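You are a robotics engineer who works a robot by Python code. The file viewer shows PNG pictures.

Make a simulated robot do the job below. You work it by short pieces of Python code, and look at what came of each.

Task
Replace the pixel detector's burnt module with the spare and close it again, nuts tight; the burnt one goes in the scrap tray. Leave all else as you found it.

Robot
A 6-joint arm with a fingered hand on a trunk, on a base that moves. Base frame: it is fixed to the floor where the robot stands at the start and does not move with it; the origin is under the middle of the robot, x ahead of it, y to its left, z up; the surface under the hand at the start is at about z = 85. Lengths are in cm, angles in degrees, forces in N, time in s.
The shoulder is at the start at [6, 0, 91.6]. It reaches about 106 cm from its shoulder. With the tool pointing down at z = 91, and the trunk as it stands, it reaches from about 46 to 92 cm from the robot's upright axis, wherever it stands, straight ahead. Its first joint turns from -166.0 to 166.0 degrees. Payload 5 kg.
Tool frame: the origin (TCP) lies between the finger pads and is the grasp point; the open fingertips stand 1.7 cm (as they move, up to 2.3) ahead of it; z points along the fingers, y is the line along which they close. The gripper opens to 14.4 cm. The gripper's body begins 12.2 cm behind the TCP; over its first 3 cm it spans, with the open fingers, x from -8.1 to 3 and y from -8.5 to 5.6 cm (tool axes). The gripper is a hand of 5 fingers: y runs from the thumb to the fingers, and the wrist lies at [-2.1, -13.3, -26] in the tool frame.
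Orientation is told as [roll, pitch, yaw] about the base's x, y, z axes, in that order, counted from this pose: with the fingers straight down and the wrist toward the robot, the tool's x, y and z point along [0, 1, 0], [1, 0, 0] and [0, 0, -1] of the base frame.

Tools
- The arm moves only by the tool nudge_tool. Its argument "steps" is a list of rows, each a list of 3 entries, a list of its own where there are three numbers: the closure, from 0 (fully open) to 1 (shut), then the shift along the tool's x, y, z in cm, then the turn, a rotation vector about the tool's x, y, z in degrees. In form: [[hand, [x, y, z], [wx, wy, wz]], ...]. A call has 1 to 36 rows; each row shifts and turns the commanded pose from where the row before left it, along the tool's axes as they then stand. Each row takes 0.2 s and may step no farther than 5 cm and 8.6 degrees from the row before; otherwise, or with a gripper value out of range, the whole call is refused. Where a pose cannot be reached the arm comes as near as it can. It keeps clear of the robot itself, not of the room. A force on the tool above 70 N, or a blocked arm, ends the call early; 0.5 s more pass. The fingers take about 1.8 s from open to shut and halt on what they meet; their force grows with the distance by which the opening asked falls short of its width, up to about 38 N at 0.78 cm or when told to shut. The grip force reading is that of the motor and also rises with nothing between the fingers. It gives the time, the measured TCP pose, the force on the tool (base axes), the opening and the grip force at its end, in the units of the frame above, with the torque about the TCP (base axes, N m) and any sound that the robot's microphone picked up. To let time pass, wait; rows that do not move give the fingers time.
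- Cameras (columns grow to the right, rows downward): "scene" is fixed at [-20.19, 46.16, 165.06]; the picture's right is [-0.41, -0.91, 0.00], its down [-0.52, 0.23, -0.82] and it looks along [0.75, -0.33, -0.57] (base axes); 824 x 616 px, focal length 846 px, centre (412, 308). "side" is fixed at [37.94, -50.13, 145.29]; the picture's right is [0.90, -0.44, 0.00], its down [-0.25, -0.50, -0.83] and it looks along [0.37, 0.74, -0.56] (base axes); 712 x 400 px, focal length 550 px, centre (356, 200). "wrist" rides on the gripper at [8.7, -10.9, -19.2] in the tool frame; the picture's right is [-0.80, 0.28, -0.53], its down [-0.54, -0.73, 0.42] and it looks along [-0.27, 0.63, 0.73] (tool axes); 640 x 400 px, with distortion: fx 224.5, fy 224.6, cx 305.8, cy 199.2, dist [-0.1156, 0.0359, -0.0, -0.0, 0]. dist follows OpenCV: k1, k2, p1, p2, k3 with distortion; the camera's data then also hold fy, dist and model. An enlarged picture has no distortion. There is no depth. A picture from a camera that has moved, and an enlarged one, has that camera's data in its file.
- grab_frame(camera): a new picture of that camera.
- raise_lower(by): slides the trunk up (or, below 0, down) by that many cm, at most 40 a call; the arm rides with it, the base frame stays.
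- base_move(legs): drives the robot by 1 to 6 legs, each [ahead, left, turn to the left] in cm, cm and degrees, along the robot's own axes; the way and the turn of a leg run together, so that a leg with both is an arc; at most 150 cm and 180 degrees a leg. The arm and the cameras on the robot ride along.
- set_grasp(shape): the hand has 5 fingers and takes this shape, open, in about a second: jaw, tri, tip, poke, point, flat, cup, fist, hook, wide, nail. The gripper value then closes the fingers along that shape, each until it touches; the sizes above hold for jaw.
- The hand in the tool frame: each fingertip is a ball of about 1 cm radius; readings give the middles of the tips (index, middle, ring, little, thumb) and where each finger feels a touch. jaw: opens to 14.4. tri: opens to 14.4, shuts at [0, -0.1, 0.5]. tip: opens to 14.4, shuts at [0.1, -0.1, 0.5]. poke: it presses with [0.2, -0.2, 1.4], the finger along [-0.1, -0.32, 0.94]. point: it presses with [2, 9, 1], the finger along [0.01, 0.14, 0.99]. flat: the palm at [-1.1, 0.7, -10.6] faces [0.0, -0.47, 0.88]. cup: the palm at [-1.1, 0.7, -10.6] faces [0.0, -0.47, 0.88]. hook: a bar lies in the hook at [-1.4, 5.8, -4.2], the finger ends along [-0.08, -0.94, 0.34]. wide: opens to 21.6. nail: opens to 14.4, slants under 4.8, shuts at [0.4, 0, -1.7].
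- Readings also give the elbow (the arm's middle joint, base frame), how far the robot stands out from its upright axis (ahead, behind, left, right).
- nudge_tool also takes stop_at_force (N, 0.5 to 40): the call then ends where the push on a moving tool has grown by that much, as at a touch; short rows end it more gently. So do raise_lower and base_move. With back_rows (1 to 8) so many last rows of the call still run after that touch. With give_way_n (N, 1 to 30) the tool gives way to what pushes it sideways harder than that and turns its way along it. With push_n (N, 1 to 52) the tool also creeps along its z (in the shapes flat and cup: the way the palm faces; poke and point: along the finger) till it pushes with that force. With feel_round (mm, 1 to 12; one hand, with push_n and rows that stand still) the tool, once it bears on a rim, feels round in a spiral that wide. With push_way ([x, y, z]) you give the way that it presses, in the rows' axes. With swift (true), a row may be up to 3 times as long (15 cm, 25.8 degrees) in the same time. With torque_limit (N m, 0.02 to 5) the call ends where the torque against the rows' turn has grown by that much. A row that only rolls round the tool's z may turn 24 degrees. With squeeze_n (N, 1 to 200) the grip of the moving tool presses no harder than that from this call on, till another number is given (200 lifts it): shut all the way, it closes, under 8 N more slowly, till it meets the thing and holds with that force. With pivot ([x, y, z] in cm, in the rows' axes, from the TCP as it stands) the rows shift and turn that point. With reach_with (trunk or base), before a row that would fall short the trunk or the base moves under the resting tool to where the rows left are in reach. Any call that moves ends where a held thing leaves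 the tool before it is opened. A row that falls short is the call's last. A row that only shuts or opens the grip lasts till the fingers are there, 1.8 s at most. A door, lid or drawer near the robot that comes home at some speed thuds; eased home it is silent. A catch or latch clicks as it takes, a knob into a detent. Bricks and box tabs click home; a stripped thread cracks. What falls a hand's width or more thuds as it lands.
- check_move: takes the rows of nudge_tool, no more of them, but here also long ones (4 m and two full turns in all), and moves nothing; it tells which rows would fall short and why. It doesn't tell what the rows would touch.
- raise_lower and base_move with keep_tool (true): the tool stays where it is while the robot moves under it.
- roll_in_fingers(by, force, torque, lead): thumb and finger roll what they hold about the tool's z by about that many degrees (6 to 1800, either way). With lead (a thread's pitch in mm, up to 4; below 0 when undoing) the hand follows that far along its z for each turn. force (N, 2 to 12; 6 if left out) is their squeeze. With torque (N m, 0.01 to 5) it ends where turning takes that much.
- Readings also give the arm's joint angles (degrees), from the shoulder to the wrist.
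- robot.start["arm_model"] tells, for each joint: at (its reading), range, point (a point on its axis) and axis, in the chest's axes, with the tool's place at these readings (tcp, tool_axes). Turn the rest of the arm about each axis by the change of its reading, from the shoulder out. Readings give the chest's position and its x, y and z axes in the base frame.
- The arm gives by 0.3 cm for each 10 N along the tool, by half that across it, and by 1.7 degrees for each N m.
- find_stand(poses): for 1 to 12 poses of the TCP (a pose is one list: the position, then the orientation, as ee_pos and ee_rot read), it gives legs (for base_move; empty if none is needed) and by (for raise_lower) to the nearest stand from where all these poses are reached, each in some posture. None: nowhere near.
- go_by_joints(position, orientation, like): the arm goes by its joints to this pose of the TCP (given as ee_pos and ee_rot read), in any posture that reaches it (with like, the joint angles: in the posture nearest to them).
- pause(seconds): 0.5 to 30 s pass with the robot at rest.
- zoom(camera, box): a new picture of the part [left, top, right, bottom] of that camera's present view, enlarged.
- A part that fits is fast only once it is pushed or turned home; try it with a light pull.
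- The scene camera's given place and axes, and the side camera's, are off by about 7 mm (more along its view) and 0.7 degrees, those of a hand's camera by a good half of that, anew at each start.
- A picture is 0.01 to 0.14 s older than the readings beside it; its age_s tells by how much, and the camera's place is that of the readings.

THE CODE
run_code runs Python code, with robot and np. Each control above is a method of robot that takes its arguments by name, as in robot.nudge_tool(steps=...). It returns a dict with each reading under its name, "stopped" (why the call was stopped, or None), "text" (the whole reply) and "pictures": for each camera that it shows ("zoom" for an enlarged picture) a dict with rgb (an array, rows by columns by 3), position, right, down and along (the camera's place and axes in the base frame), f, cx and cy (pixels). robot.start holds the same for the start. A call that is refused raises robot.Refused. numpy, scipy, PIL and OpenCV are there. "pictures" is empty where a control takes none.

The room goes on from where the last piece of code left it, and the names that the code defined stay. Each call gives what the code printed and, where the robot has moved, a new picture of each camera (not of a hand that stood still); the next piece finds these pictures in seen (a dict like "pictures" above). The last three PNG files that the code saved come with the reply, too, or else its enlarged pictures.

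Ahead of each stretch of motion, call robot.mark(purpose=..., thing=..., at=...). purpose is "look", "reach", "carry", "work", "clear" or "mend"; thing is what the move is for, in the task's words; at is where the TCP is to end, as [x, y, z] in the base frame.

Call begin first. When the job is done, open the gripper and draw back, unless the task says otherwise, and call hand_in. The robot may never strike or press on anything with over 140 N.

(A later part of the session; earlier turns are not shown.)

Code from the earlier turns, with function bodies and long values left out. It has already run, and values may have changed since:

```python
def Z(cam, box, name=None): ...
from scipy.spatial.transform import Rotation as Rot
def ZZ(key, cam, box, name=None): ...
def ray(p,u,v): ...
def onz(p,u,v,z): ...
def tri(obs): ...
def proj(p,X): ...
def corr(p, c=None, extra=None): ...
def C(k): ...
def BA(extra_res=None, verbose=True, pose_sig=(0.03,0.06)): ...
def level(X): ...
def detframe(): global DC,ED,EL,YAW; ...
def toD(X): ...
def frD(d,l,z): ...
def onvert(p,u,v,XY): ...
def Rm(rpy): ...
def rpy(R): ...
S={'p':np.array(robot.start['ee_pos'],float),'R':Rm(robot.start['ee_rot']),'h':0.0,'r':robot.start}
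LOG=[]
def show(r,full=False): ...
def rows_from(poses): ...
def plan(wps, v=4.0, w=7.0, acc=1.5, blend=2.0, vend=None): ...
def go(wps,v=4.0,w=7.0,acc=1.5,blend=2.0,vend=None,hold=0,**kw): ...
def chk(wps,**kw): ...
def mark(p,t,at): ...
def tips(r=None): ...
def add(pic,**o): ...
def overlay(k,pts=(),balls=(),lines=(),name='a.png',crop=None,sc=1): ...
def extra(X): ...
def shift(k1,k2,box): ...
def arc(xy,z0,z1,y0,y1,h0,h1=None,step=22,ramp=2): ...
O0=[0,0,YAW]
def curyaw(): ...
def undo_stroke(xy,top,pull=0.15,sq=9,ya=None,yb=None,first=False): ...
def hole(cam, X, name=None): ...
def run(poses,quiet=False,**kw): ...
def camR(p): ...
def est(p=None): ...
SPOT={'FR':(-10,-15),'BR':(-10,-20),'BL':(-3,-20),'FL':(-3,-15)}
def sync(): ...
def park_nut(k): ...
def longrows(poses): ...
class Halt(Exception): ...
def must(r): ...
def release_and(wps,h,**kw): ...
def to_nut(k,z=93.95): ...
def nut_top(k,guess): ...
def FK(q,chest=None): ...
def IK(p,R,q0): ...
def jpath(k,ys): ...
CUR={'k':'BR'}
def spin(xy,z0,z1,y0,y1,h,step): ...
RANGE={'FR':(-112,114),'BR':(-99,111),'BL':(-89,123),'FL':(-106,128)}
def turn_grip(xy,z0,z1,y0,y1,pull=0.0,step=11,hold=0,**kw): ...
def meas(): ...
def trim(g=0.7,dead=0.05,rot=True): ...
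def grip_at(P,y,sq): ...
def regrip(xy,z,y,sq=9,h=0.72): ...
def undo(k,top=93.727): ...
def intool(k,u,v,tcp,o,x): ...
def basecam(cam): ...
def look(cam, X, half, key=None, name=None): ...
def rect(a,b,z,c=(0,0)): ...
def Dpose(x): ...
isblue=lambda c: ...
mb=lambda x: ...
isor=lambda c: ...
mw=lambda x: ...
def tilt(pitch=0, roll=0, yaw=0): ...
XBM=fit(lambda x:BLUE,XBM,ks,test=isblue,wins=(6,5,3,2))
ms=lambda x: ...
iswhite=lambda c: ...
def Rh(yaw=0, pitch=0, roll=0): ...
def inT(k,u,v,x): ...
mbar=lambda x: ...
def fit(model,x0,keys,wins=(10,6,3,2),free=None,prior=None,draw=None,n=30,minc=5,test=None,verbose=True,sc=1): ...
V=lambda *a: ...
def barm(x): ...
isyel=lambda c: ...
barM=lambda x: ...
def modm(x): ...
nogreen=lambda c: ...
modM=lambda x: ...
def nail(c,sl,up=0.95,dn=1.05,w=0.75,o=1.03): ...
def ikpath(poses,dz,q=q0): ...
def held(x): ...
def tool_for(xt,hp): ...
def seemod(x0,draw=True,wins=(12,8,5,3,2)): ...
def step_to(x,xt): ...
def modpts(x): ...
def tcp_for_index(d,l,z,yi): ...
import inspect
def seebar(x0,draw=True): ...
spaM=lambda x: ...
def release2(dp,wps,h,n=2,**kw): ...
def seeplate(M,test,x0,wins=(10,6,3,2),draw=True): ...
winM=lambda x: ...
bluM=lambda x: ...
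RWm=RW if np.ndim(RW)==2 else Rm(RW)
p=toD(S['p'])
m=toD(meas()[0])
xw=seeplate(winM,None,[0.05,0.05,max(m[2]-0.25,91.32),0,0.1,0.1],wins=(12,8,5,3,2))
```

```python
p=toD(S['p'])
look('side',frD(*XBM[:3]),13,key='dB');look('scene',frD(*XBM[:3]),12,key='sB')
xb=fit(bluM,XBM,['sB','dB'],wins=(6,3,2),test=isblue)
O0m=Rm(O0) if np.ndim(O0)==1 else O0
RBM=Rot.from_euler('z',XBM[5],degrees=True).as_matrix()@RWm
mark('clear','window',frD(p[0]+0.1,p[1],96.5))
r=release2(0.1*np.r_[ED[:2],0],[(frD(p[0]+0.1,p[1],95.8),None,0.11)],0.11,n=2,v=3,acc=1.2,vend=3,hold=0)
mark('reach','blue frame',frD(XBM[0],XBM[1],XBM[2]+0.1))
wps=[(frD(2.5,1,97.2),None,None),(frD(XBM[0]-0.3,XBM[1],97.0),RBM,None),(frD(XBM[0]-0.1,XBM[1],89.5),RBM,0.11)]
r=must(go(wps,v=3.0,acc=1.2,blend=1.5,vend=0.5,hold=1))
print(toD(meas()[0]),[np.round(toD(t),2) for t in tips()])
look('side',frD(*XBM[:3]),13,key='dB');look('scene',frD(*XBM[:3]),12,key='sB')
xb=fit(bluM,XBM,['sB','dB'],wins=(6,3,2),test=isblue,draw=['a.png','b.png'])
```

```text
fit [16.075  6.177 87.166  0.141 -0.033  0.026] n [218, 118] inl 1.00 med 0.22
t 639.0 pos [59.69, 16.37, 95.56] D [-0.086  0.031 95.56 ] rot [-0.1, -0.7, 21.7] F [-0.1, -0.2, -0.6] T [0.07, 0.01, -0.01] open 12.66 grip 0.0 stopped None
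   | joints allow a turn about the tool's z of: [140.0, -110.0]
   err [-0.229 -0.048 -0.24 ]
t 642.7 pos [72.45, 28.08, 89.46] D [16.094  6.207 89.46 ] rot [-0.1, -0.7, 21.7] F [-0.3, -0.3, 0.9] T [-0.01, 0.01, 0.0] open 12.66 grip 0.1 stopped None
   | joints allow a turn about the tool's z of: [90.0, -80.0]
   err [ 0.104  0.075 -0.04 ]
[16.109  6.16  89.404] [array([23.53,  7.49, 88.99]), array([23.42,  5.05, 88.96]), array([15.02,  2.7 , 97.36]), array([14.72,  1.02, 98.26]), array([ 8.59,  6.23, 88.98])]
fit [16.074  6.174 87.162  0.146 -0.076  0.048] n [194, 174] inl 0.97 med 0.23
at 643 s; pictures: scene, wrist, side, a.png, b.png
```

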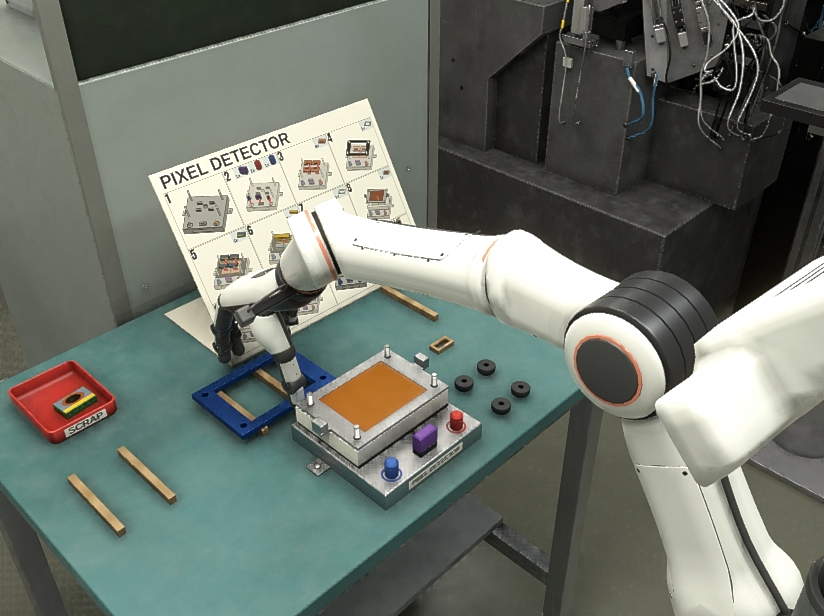

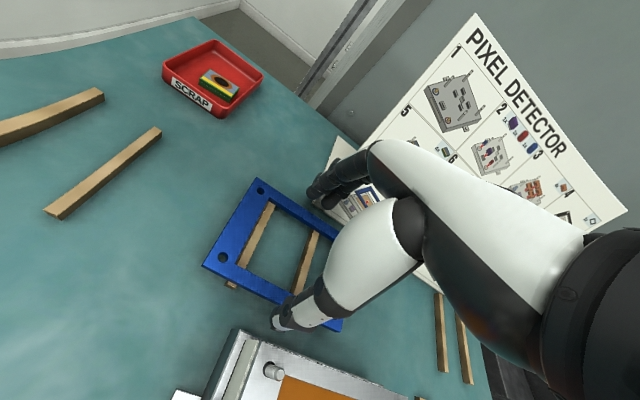

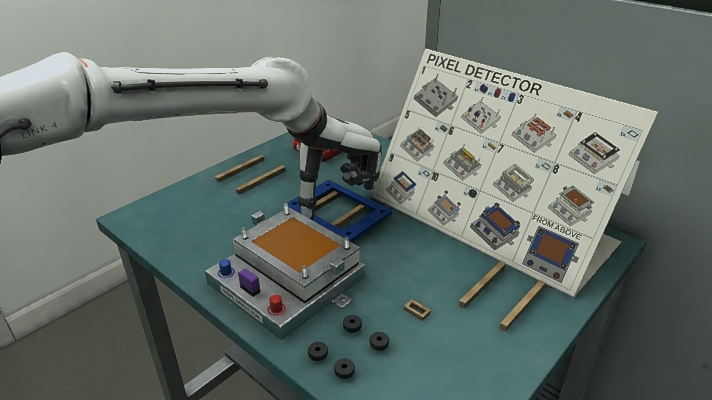

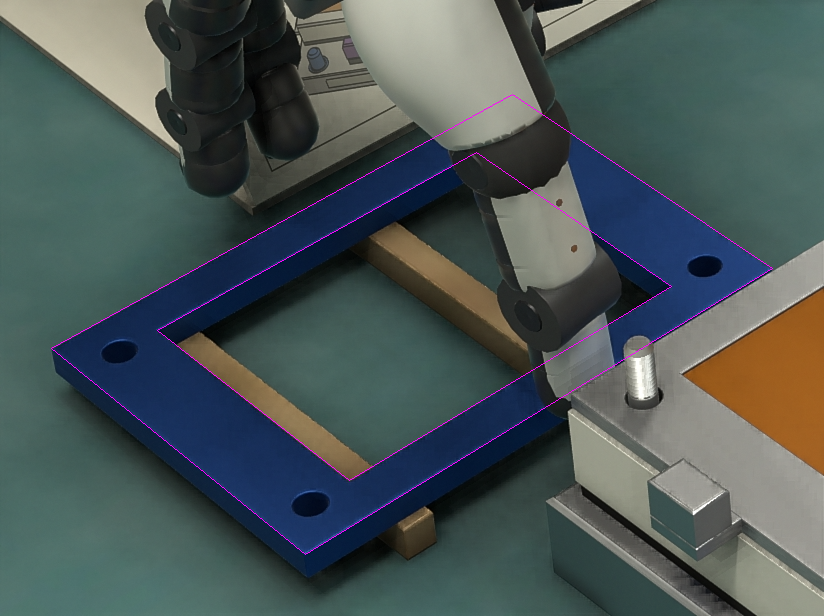

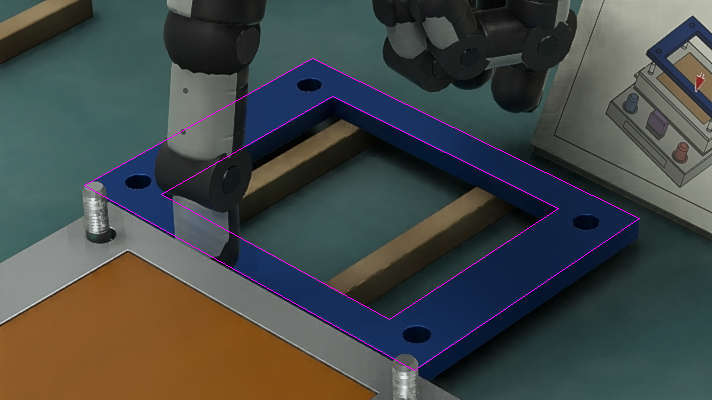

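```python
p=toD(S['p'])
tgt=frD(p[0],p[1],87.27)
r=must(go([(tgt,None,None)],v=0.8,acc=0.4,vend=0.25,stop_at_force=3,hold=1))
print(toD(meas()[0]),[np.round(toD(t),2) for t in tips()])
r=must(run([(S['p'],S['R'],1.0)]*5,squeeze_n=12))
print(toD(meas()[0]),[np.round(toD(t),2) for t in tips()])
look('side',frD(*XBM[:3]),13,key='dB');look('scene',frD(*XBM[:3]),12,key='sB')
xb=fit(bluM,XBM,['sB','dB'],wins=(6,3,2),test=isblue)
```

```text
t 644.5 pos [72.41, 28.05, 87.06] D [16.046  6.194 87.06 ] rot [-0.1, -0.7, 21.7] F [0.4, 0.0, 0.6] T [0.02, 0.01, 0.01] open 12.66 grip 0.0 stopped None
   | joints allow a turn about the tool's z of: [100.0, -80.0]
   err [ 0.064  0.045 -0.21 ]
[16.001  6.195 87.078] [array([23.48,  7.48, 86.59]), array([23.37,  5.04, 86.56]), array([14.97,  2.69, 94.96]), array([14.67,  1.01, 95.86]), array([ 8.54,  6.22, 86.58])]
t 646.5 pos [72.39, 28.06, 87.07] D [16.031  6.211 87.07 ] rot [-0.1, -0.6, 21.7] F [-0.5, 0.5, 0.1] T [-0.01, 0.07, 0.07] open 11.53 grip 11.5 stopped None
   | mean force: [-0.16, -0.09, 0.22]
   | touch: [[1.19, 6.1, 0.63], [-1.16, 6.11, 0.5], -, -, [0.05, -5.88, 0.42]]
   | joints allow a turn about the tool's z of: [100.0, -80.0]
   err [ 0.044  0.055 -0.2  ]
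[15.985  6.209 87.088] [array([22.85,  7.45, 86.53]), array([22.98,  5.05, 86.62]), array([15.21,  2.69, 96.27]), array([15.08,  1.04, 97.03]), array([ 9.13,  6.19, 86.63])]
fit [16.085  6.178 87.162  0.149 -0.077  0.105] n [186, 168] inl 0.97 med 0.24
at 647 s; pictures: scene, wrist, side, 727_zoom.png, 728_zoom.png
```

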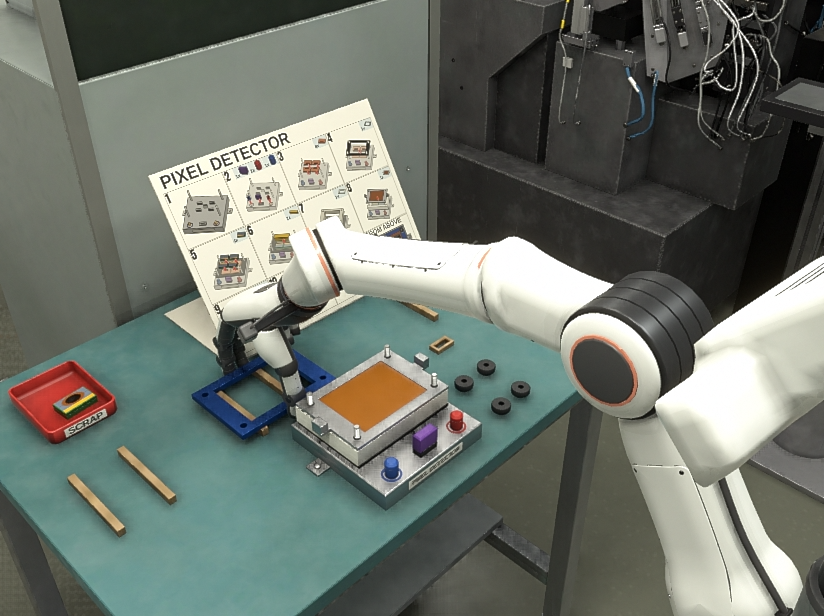

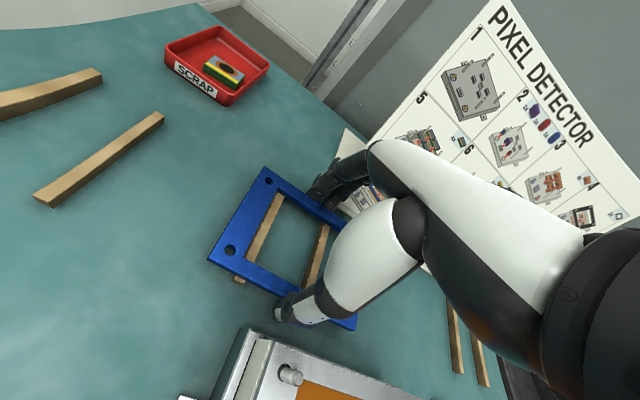

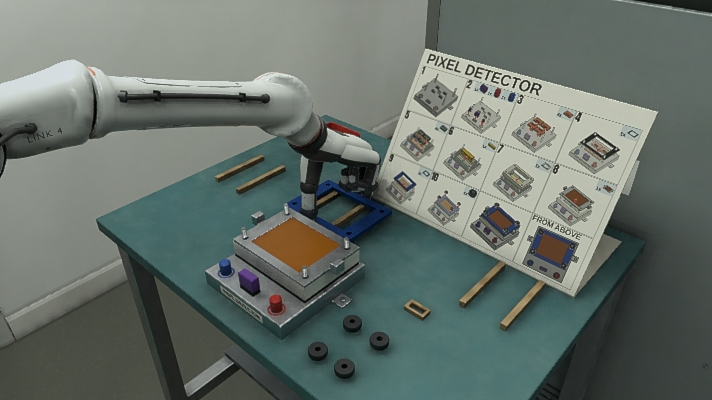

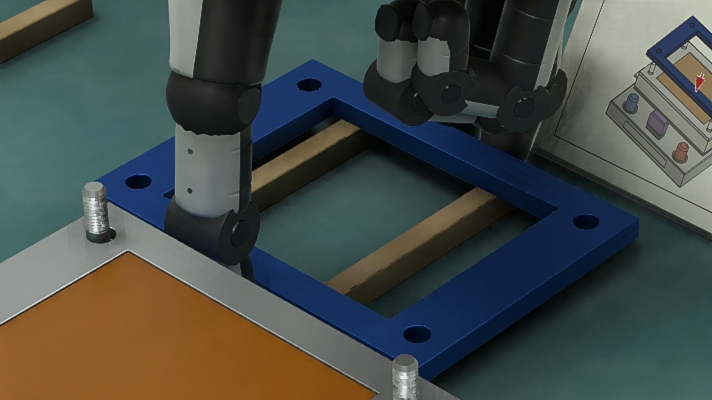

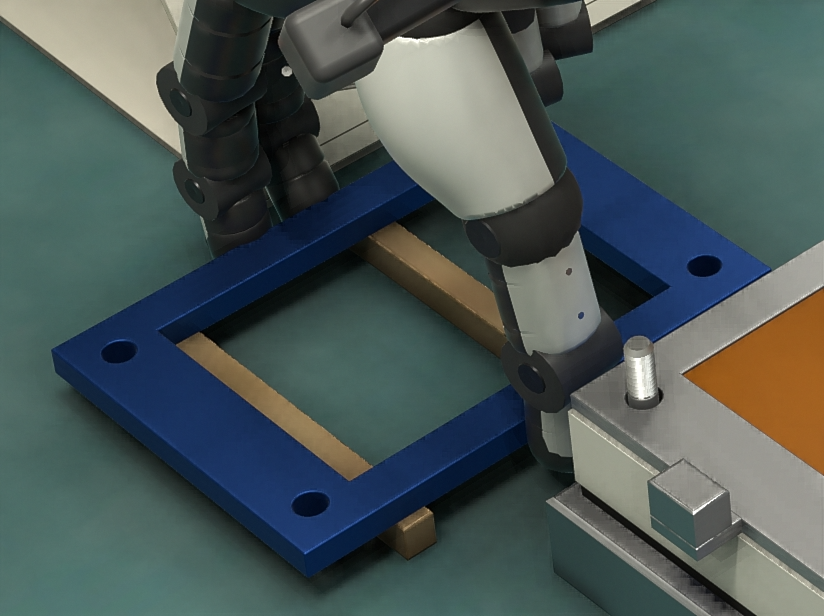

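```python
hp=held(xb); p=toD(S['p'])
XC=np.array([0.05,0.01,0,0.12,-0.08,0.04])
xt=XC.copy(); xt[2]=94.6
P1,R1=tool_for(xt,hp); q=toD(P1)
mark('carry','blue frame',P1-np.array([0,0,94.6-92.22]))
wps=[(frD(p[0]-0.1,p[1],94.5),None,None),(frD(p[0]-2,p[1]-0.7,97.5),None,None),(frD(q[0],q[1],97.5),R1,None),(P1,R1,None)]
r=must(go(wps,v=2.8,acc=0.8,blend=1.3,vend=0.35,hold=2))
xb=seeplate(bluM,isblue,xt,wins=(12,8,5,3,2))
```

```text
t 650.2 pos [59.78, 16.51, 94.66] D [ 0.049  0.128 94.66 ] rot [-0.1, -0.9, 21.6] F [0.2, 0.5, -2.9] T [-0.04, 0.01, 0.01] open 11.53 grip 12.3 stopped None
   | mean force: [0.26, 0.37, -2.34]
   | touch: [[1.12, 6.14, 0.59], [-1.22, 6.03, 0.47], -, -, [0.04, -5.89, 0.34]]
   | joints allow a turn about the tool's z of: [140.0, -110.0]
   err [ 0.061  0.154 -0.048]
fit [ 0.092 -0.016 94.542  0.328 -0.514 -0.14 ] n [175, 173] inl 0.98 med 0.25
at 650 s; pictures: scene, wrist, side, c.png, a.png, b.png
```

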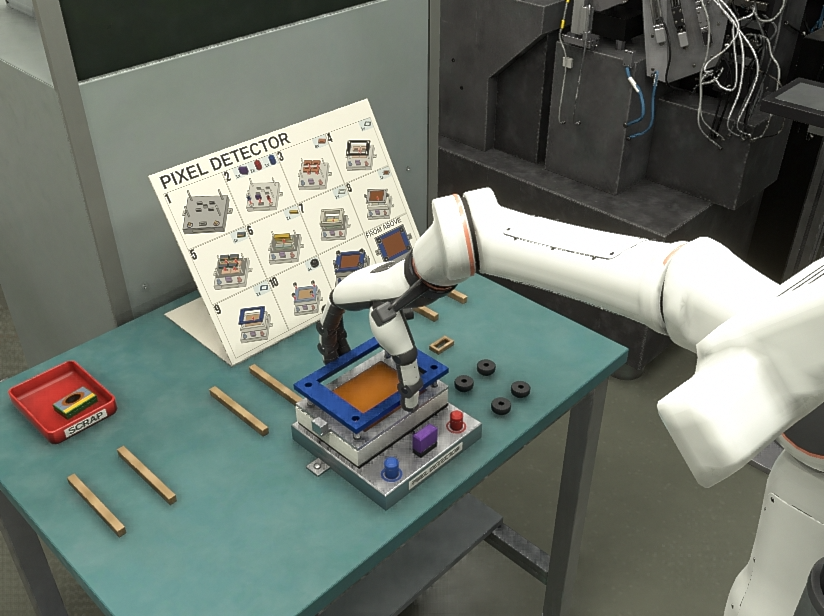

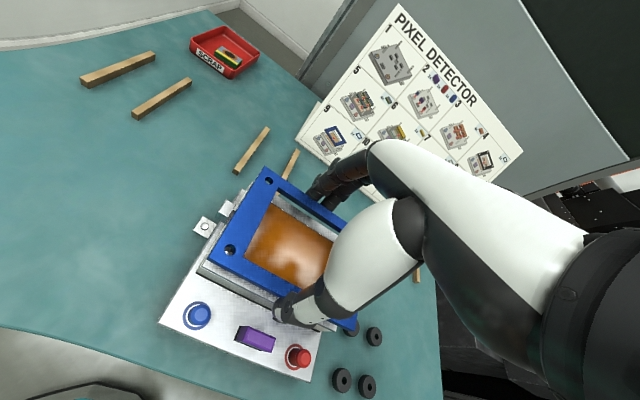

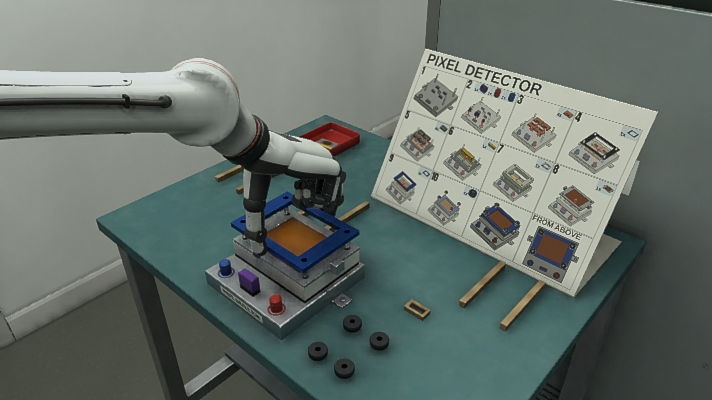

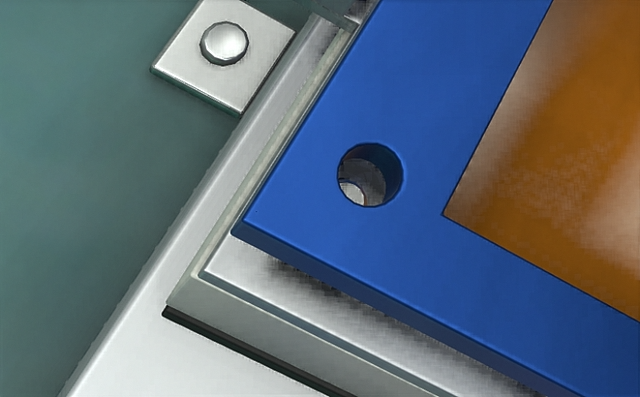

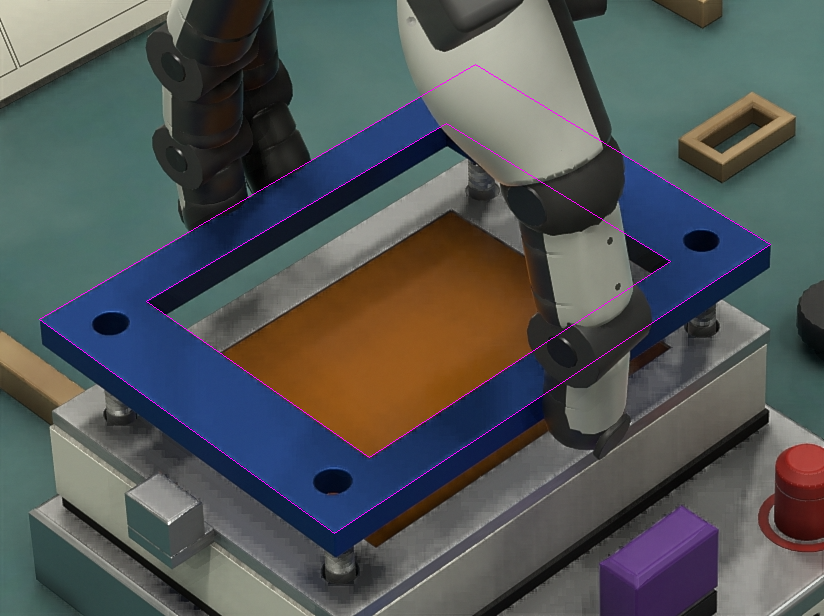

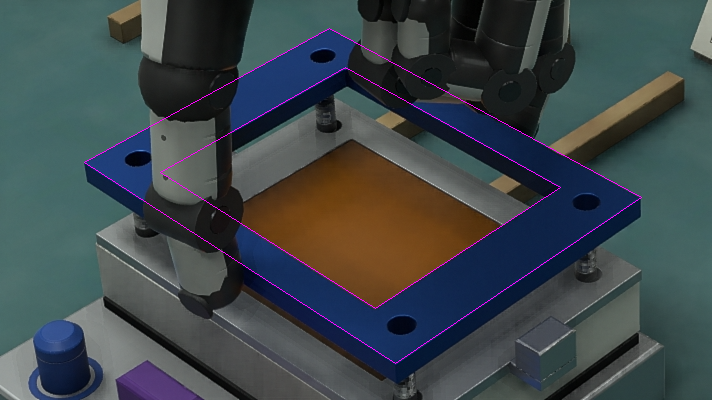

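```python
p=toD(S['p'])
r=go([(frD(p[0]+0.01,p[1]+0.01,p[2]-(xb[2]-92.18)),None,None)],v=0.25,acc=0.2,vend=0.1,stop_at_force=5,hold=1)
m=toD(meas()[0])
xb=seeplate(bluM,isblue,[0.05,0.02,max(m[2]-0.08,92.22),0.1,-0.1,0.0],wins=(12,8,5,3,2))
print([np.round(toD(t),2) for t in tips()])
```

```text
t 652.8 pos [59.78, 16.4, 92.61] D [ 0.008  0.026 92.61 ] rot [0.0, -0.6, 21.6] F [2.7, 0.5, 1.1] T [-0.05, 0.12, -0.01] open 11.53 grip 11.8 stopped None
   | touch: [[1.26, 6.16, 0.45], [-1.28, 6.07, 0.48], -, -, [0.03, -5.92, 0.3]]
   | joints allow a turn about the tool's z of: [150.0, -110.0]
   err [0.056 0.031 0.264]
fit [ 0.093 -0.098 92.563  0.103 -0.096 -0.001] n [179, 169] inl 0.97 med 0.25
[array([ 6.83,  1.25, 92.07]), array([ 6.92, -1.32, 92.21]), array([ -0.67,  -3.46, 101.89]), array([ -0.81,  -5.16, 102.67]), array([-6.9 ,  0.02, 92.17])]
at 653 s; pictures: scene, wrist, side, c.png, a.png, b.png
```

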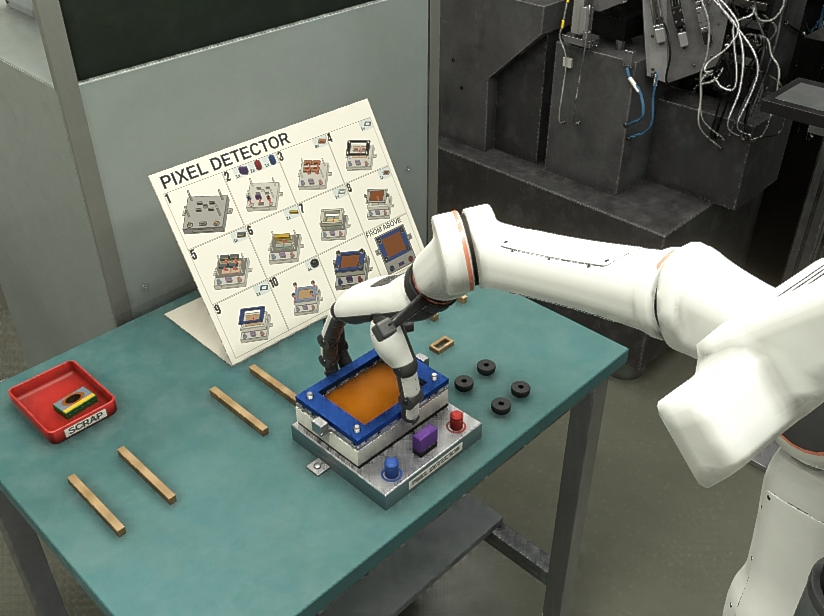

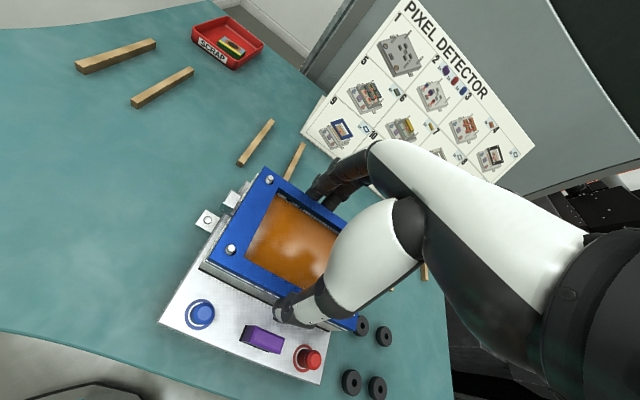

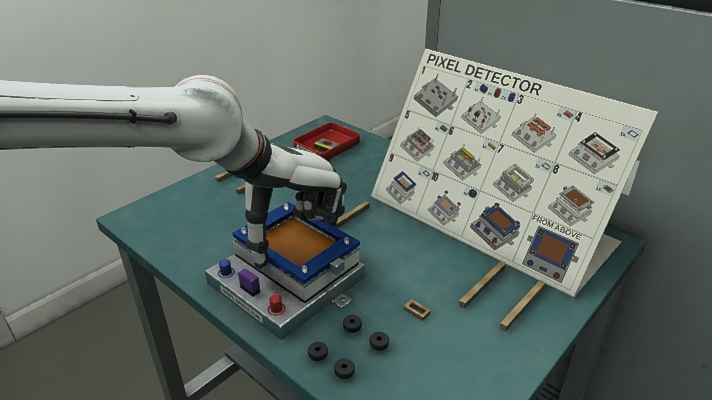

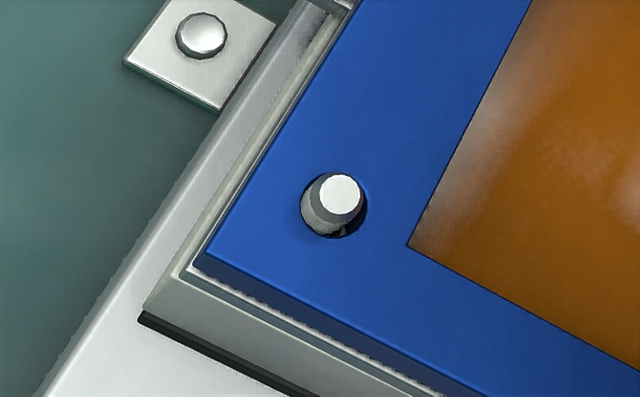

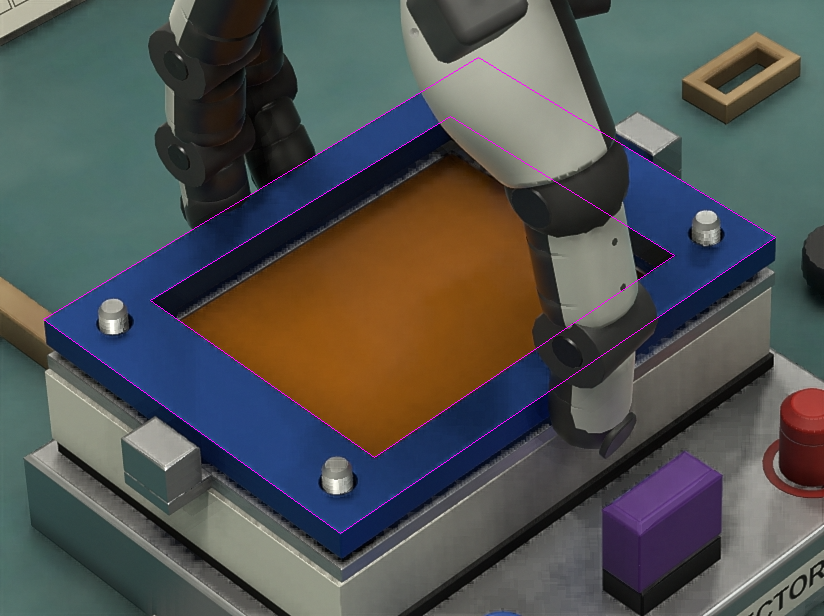

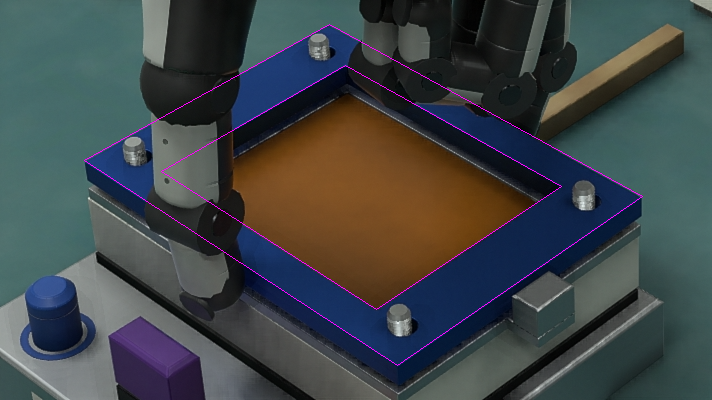

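```python
p=toD(S['p'])
r=go([(frD(p[0],p[1]+0.09,p[2]+0.15),None,None),(frD(p[0],p[1]+0.09,p[2]-0.12),None,None)],v=0.12,acc=0.2,blend=0.03,vend=0.08,stop_at_force=6,hold=2)
m=toD(meas()[0])
xb=seeplate(bluM,isblue,[0.05,0.02,max(m[2]-0.08,92.22),0.1,-0.1,0.0],wins=(12,8,5,3,2))
```

```text
t 654.4 pos [59.71, 16.39, 92.3] D [-0.06   0.042 92.3  ] rot [0.0, -0.6, 21.6] F [-0.1, 0.4, 0.3] T [-0.05, 0.12, 0.0] open 11.52 grip 12.1 stopped None
   | mean force: [-0.54, 0.99, 1.16]
   | touch: [[1.16, 6.09, 0.61], [-1.24, 6.13, 0.49], -, -, [0.05, -5.89, 0.37]]
   | joints allow a turn about the tool's z of: [150.0, -110.0]
   err [ 0.019 -0.063  0.074]
fit [ 0.015 -0.065 92.214  0.101 -0.111  0.013] n [178, 161] inl 0.97 med 0.26
at 654 s; pictures: scene, wrist, side, c.png, a.png, b.png
```

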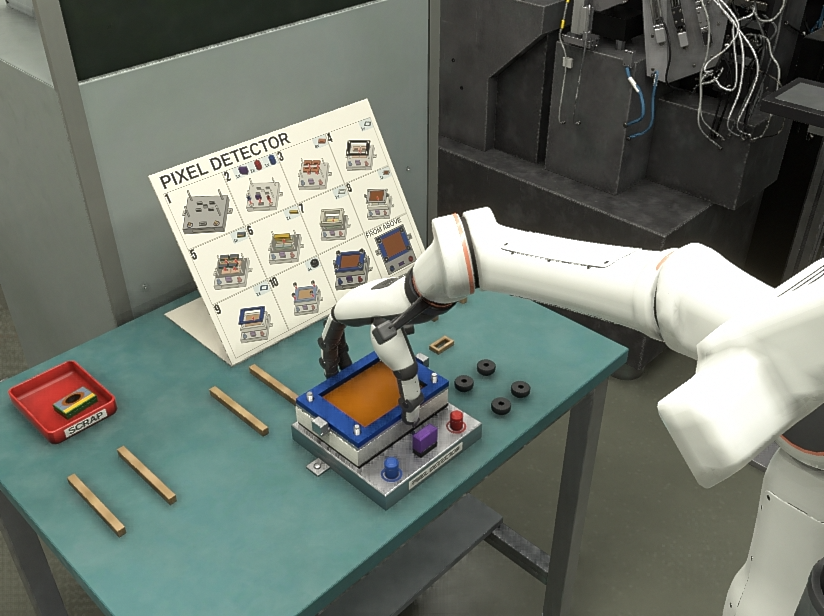

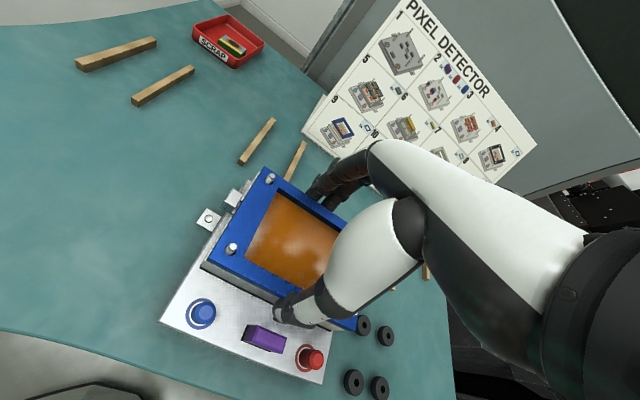

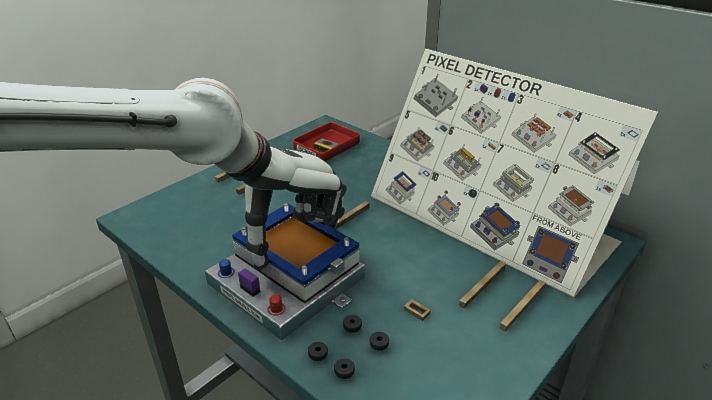

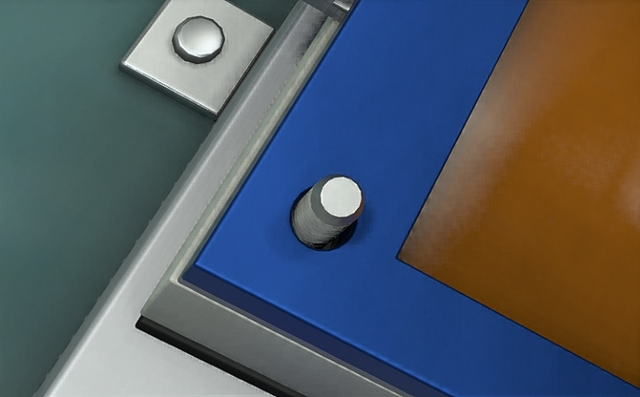

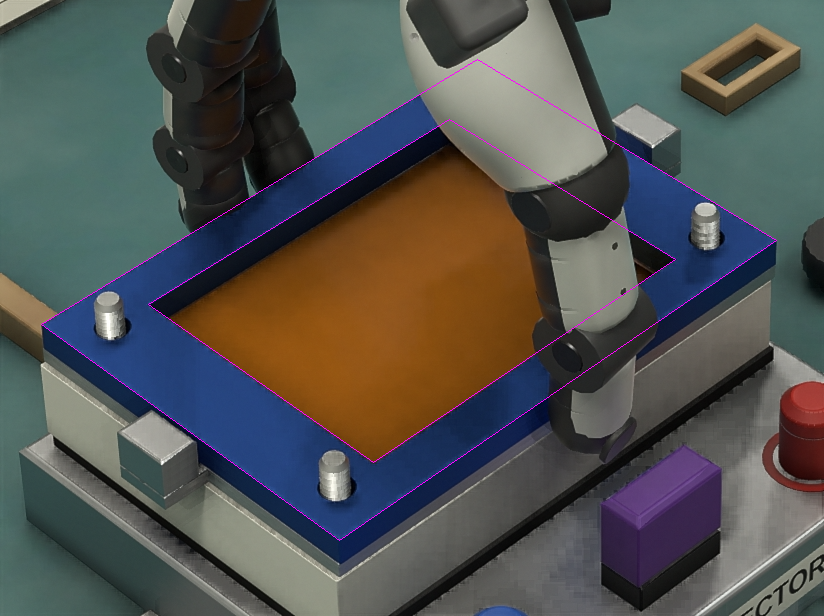

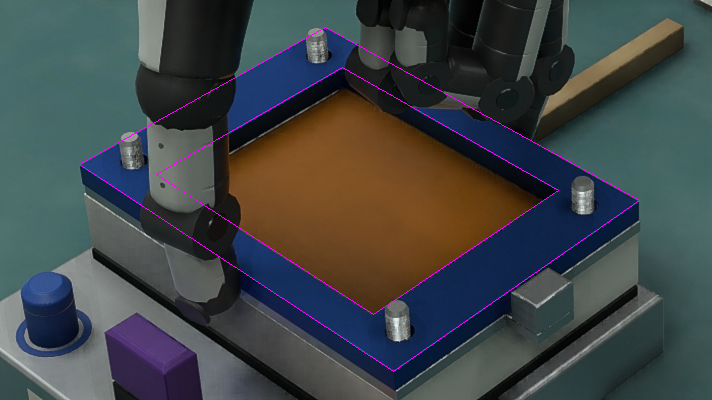

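```python
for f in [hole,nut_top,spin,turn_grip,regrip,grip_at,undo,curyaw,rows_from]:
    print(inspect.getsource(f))
print(SPOT,RANGE,CUR)
for i,r in enumerate(LOG[:95]):
    p=toD(r['ee_pos'])
    t=[l for l in r['text'].split('\n') if l.startswith('touch')]
    print(i,r['clock'],np.round(p,2),r['ee_rot'],r['opening'],r['grip_force'],r['force'],r['torque'],(r['stopped'] or '')[:40],t[0][7:] if t else '')
```

```text
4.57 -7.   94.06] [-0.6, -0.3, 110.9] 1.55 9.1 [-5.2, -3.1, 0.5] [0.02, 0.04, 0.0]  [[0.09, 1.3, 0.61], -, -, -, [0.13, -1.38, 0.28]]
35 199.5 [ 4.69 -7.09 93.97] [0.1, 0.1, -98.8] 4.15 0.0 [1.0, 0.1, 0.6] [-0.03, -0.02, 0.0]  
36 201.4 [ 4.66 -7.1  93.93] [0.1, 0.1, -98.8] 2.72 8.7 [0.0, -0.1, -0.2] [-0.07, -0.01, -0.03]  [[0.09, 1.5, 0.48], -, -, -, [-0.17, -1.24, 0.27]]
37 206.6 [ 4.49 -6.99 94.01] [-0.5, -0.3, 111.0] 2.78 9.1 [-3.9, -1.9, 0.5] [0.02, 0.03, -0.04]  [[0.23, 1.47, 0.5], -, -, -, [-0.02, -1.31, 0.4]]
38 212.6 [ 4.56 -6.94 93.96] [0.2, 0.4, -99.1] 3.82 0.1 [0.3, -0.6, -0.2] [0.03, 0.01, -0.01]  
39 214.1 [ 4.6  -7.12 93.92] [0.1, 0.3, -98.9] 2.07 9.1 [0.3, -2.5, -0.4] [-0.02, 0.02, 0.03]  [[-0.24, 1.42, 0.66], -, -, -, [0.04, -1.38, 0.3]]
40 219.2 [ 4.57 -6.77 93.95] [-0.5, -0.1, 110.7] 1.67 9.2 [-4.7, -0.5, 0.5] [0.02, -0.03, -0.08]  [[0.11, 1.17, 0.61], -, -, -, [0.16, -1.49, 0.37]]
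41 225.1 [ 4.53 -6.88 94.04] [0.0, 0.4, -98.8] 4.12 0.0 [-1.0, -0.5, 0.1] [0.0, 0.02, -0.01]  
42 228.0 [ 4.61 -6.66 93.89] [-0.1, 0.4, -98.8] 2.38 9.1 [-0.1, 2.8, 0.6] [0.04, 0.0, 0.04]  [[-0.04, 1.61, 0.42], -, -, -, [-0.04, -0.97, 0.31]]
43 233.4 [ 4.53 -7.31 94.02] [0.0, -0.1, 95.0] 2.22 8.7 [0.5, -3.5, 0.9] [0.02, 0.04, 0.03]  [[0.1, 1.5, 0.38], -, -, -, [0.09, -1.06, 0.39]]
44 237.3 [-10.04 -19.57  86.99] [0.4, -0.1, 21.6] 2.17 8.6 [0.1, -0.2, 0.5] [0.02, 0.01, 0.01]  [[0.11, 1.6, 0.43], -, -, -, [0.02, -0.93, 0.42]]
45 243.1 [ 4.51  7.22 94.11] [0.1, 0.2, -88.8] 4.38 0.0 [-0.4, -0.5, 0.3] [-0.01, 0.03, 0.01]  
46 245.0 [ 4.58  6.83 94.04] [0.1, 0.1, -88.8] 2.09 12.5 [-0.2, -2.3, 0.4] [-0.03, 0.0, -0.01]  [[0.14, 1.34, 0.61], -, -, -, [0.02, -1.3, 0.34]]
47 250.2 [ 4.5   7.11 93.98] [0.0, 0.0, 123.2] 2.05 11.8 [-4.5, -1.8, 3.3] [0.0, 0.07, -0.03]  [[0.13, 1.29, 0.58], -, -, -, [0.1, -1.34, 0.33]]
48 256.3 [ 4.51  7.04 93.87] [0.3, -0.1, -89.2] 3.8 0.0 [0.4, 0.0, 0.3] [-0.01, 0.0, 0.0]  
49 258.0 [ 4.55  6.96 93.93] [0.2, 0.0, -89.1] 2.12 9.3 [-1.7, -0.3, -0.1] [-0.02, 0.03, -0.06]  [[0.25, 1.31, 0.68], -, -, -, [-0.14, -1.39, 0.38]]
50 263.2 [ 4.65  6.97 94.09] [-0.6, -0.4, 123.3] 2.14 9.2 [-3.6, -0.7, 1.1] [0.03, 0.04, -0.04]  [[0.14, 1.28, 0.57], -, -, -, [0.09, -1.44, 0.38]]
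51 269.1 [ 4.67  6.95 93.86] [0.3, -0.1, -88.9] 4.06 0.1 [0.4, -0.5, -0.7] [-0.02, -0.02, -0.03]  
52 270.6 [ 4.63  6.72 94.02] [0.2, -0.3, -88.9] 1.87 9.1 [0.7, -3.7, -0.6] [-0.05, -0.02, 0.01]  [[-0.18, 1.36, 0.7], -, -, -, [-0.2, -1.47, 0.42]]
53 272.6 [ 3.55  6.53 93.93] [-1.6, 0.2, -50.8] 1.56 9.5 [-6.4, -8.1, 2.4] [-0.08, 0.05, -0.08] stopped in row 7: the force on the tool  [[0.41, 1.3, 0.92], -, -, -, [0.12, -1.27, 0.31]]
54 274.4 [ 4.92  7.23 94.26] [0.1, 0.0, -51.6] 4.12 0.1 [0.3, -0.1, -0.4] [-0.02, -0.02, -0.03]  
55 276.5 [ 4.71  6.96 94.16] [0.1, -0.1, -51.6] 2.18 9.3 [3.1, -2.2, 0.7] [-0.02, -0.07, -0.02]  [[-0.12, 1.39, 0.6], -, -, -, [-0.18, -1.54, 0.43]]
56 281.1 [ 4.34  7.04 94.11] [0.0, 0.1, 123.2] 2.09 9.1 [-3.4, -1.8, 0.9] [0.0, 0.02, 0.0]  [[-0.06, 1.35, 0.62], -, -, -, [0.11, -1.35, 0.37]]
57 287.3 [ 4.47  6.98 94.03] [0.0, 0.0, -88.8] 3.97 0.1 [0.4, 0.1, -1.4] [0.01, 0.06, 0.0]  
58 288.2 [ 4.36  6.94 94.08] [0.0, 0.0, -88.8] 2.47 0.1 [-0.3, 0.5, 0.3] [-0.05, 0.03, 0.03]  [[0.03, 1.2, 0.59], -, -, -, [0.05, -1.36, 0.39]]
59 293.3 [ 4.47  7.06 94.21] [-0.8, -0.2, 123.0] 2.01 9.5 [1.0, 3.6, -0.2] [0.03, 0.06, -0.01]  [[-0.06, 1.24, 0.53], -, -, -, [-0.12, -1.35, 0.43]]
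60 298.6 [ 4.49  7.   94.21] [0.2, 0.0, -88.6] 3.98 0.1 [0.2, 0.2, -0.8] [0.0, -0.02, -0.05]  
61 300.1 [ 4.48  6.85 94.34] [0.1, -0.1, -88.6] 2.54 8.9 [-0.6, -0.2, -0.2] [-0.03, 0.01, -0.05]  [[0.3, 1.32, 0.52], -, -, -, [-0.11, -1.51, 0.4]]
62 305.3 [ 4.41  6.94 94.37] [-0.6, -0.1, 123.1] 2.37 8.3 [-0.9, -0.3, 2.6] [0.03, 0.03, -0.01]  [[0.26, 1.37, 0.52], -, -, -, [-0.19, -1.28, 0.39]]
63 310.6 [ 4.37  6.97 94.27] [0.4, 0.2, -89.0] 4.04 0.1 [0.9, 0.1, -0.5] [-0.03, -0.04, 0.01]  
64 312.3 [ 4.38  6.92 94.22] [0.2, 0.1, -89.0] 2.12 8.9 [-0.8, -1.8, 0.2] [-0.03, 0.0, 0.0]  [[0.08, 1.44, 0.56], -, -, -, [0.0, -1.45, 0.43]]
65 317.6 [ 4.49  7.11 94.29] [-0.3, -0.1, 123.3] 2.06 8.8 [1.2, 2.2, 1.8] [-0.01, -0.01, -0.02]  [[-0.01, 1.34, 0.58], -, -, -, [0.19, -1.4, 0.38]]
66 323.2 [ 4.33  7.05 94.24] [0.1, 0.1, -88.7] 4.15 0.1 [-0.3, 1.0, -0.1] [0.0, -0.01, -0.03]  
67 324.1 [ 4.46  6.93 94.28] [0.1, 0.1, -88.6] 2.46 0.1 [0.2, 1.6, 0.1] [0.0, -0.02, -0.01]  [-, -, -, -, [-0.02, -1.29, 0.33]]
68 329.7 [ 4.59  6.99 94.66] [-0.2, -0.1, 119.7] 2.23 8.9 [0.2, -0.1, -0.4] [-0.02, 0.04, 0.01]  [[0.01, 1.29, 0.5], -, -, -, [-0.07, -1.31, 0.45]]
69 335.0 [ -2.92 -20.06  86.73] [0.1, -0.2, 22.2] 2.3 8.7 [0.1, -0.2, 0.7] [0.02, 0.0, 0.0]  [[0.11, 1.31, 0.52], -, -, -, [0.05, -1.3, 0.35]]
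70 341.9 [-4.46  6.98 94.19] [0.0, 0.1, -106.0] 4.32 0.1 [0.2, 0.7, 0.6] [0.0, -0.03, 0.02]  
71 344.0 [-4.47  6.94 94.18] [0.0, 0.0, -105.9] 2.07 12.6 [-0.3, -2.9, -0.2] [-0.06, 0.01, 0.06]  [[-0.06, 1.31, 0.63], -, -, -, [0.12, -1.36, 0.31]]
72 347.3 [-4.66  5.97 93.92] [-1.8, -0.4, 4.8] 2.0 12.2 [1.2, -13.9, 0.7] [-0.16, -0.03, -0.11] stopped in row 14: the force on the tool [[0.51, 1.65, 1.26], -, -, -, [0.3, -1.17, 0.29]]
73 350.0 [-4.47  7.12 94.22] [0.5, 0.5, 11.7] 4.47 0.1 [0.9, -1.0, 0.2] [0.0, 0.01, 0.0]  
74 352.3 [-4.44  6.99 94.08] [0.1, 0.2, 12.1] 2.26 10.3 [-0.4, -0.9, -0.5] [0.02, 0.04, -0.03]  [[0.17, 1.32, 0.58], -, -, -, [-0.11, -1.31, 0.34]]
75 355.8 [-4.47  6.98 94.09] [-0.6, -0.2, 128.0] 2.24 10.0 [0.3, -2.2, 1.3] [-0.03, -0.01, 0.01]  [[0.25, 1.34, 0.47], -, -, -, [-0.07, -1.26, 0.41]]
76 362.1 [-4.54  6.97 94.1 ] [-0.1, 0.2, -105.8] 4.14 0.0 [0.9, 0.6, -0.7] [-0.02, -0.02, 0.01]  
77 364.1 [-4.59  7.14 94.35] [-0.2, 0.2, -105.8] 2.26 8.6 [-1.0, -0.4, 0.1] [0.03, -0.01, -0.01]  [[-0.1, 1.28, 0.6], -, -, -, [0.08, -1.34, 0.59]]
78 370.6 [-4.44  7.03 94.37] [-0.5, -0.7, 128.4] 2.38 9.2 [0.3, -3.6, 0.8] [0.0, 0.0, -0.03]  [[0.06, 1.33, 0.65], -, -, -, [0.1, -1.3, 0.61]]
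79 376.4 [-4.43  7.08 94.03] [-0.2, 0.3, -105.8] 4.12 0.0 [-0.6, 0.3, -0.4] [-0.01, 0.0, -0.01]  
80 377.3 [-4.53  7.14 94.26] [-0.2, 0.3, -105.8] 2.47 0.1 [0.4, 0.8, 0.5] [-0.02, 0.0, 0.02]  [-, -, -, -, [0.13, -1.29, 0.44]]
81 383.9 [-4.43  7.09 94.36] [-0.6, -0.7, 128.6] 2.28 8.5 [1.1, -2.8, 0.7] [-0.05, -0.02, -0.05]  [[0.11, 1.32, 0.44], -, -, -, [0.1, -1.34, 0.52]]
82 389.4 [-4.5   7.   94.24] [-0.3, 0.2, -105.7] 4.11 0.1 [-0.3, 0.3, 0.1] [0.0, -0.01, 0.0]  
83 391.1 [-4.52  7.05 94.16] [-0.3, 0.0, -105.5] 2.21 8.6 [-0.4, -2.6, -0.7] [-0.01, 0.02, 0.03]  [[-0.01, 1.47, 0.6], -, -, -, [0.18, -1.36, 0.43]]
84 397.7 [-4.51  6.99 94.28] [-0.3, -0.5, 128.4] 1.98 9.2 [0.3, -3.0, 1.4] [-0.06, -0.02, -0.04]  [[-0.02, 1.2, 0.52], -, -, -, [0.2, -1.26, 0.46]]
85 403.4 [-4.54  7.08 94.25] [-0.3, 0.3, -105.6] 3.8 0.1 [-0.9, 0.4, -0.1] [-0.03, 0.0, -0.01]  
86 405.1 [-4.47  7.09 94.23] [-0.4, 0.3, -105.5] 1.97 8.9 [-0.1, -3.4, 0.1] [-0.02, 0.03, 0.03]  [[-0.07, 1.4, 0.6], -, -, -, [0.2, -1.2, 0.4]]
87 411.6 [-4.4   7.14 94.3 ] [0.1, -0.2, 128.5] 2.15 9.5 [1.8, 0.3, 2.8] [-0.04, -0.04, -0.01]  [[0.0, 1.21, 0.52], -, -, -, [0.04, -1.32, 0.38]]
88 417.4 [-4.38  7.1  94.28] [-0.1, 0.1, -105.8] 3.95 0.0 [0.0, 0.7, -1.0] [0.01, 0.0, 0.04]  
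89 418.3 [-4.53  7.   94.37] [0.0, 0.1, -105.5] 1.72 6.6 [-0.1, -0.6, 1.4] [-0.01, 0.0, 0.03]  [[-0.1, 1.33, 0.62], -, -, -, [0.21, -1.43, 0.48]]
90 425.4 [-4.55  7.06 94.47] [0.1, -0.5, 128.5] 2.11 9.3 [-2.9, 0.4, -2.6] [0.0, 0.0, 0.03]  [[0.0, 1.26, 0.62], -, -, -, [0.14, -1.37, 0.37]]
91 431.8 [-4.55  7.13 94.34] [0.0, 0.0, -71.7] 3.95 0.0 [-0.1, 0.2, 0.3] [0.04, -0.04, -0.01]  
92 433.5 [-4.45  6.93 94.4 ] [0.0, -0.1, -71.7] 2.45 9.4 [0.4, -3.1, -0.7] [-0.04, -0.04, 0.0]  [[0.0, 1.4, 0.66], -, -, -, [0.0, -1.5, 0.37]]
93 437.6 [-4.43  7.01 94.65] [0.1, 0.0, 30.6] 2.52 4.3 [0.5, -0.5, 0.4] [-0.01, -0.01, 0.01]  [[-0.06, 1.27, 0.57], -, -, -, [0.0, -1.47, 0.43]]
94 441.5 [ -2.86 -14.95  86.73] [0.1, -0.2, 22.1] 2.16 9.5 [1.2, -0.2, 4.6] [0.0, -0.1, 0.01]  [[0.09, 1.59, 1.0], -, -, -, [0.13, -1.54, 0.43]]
at 654 s; pictures: none, as the robot has not moved
```

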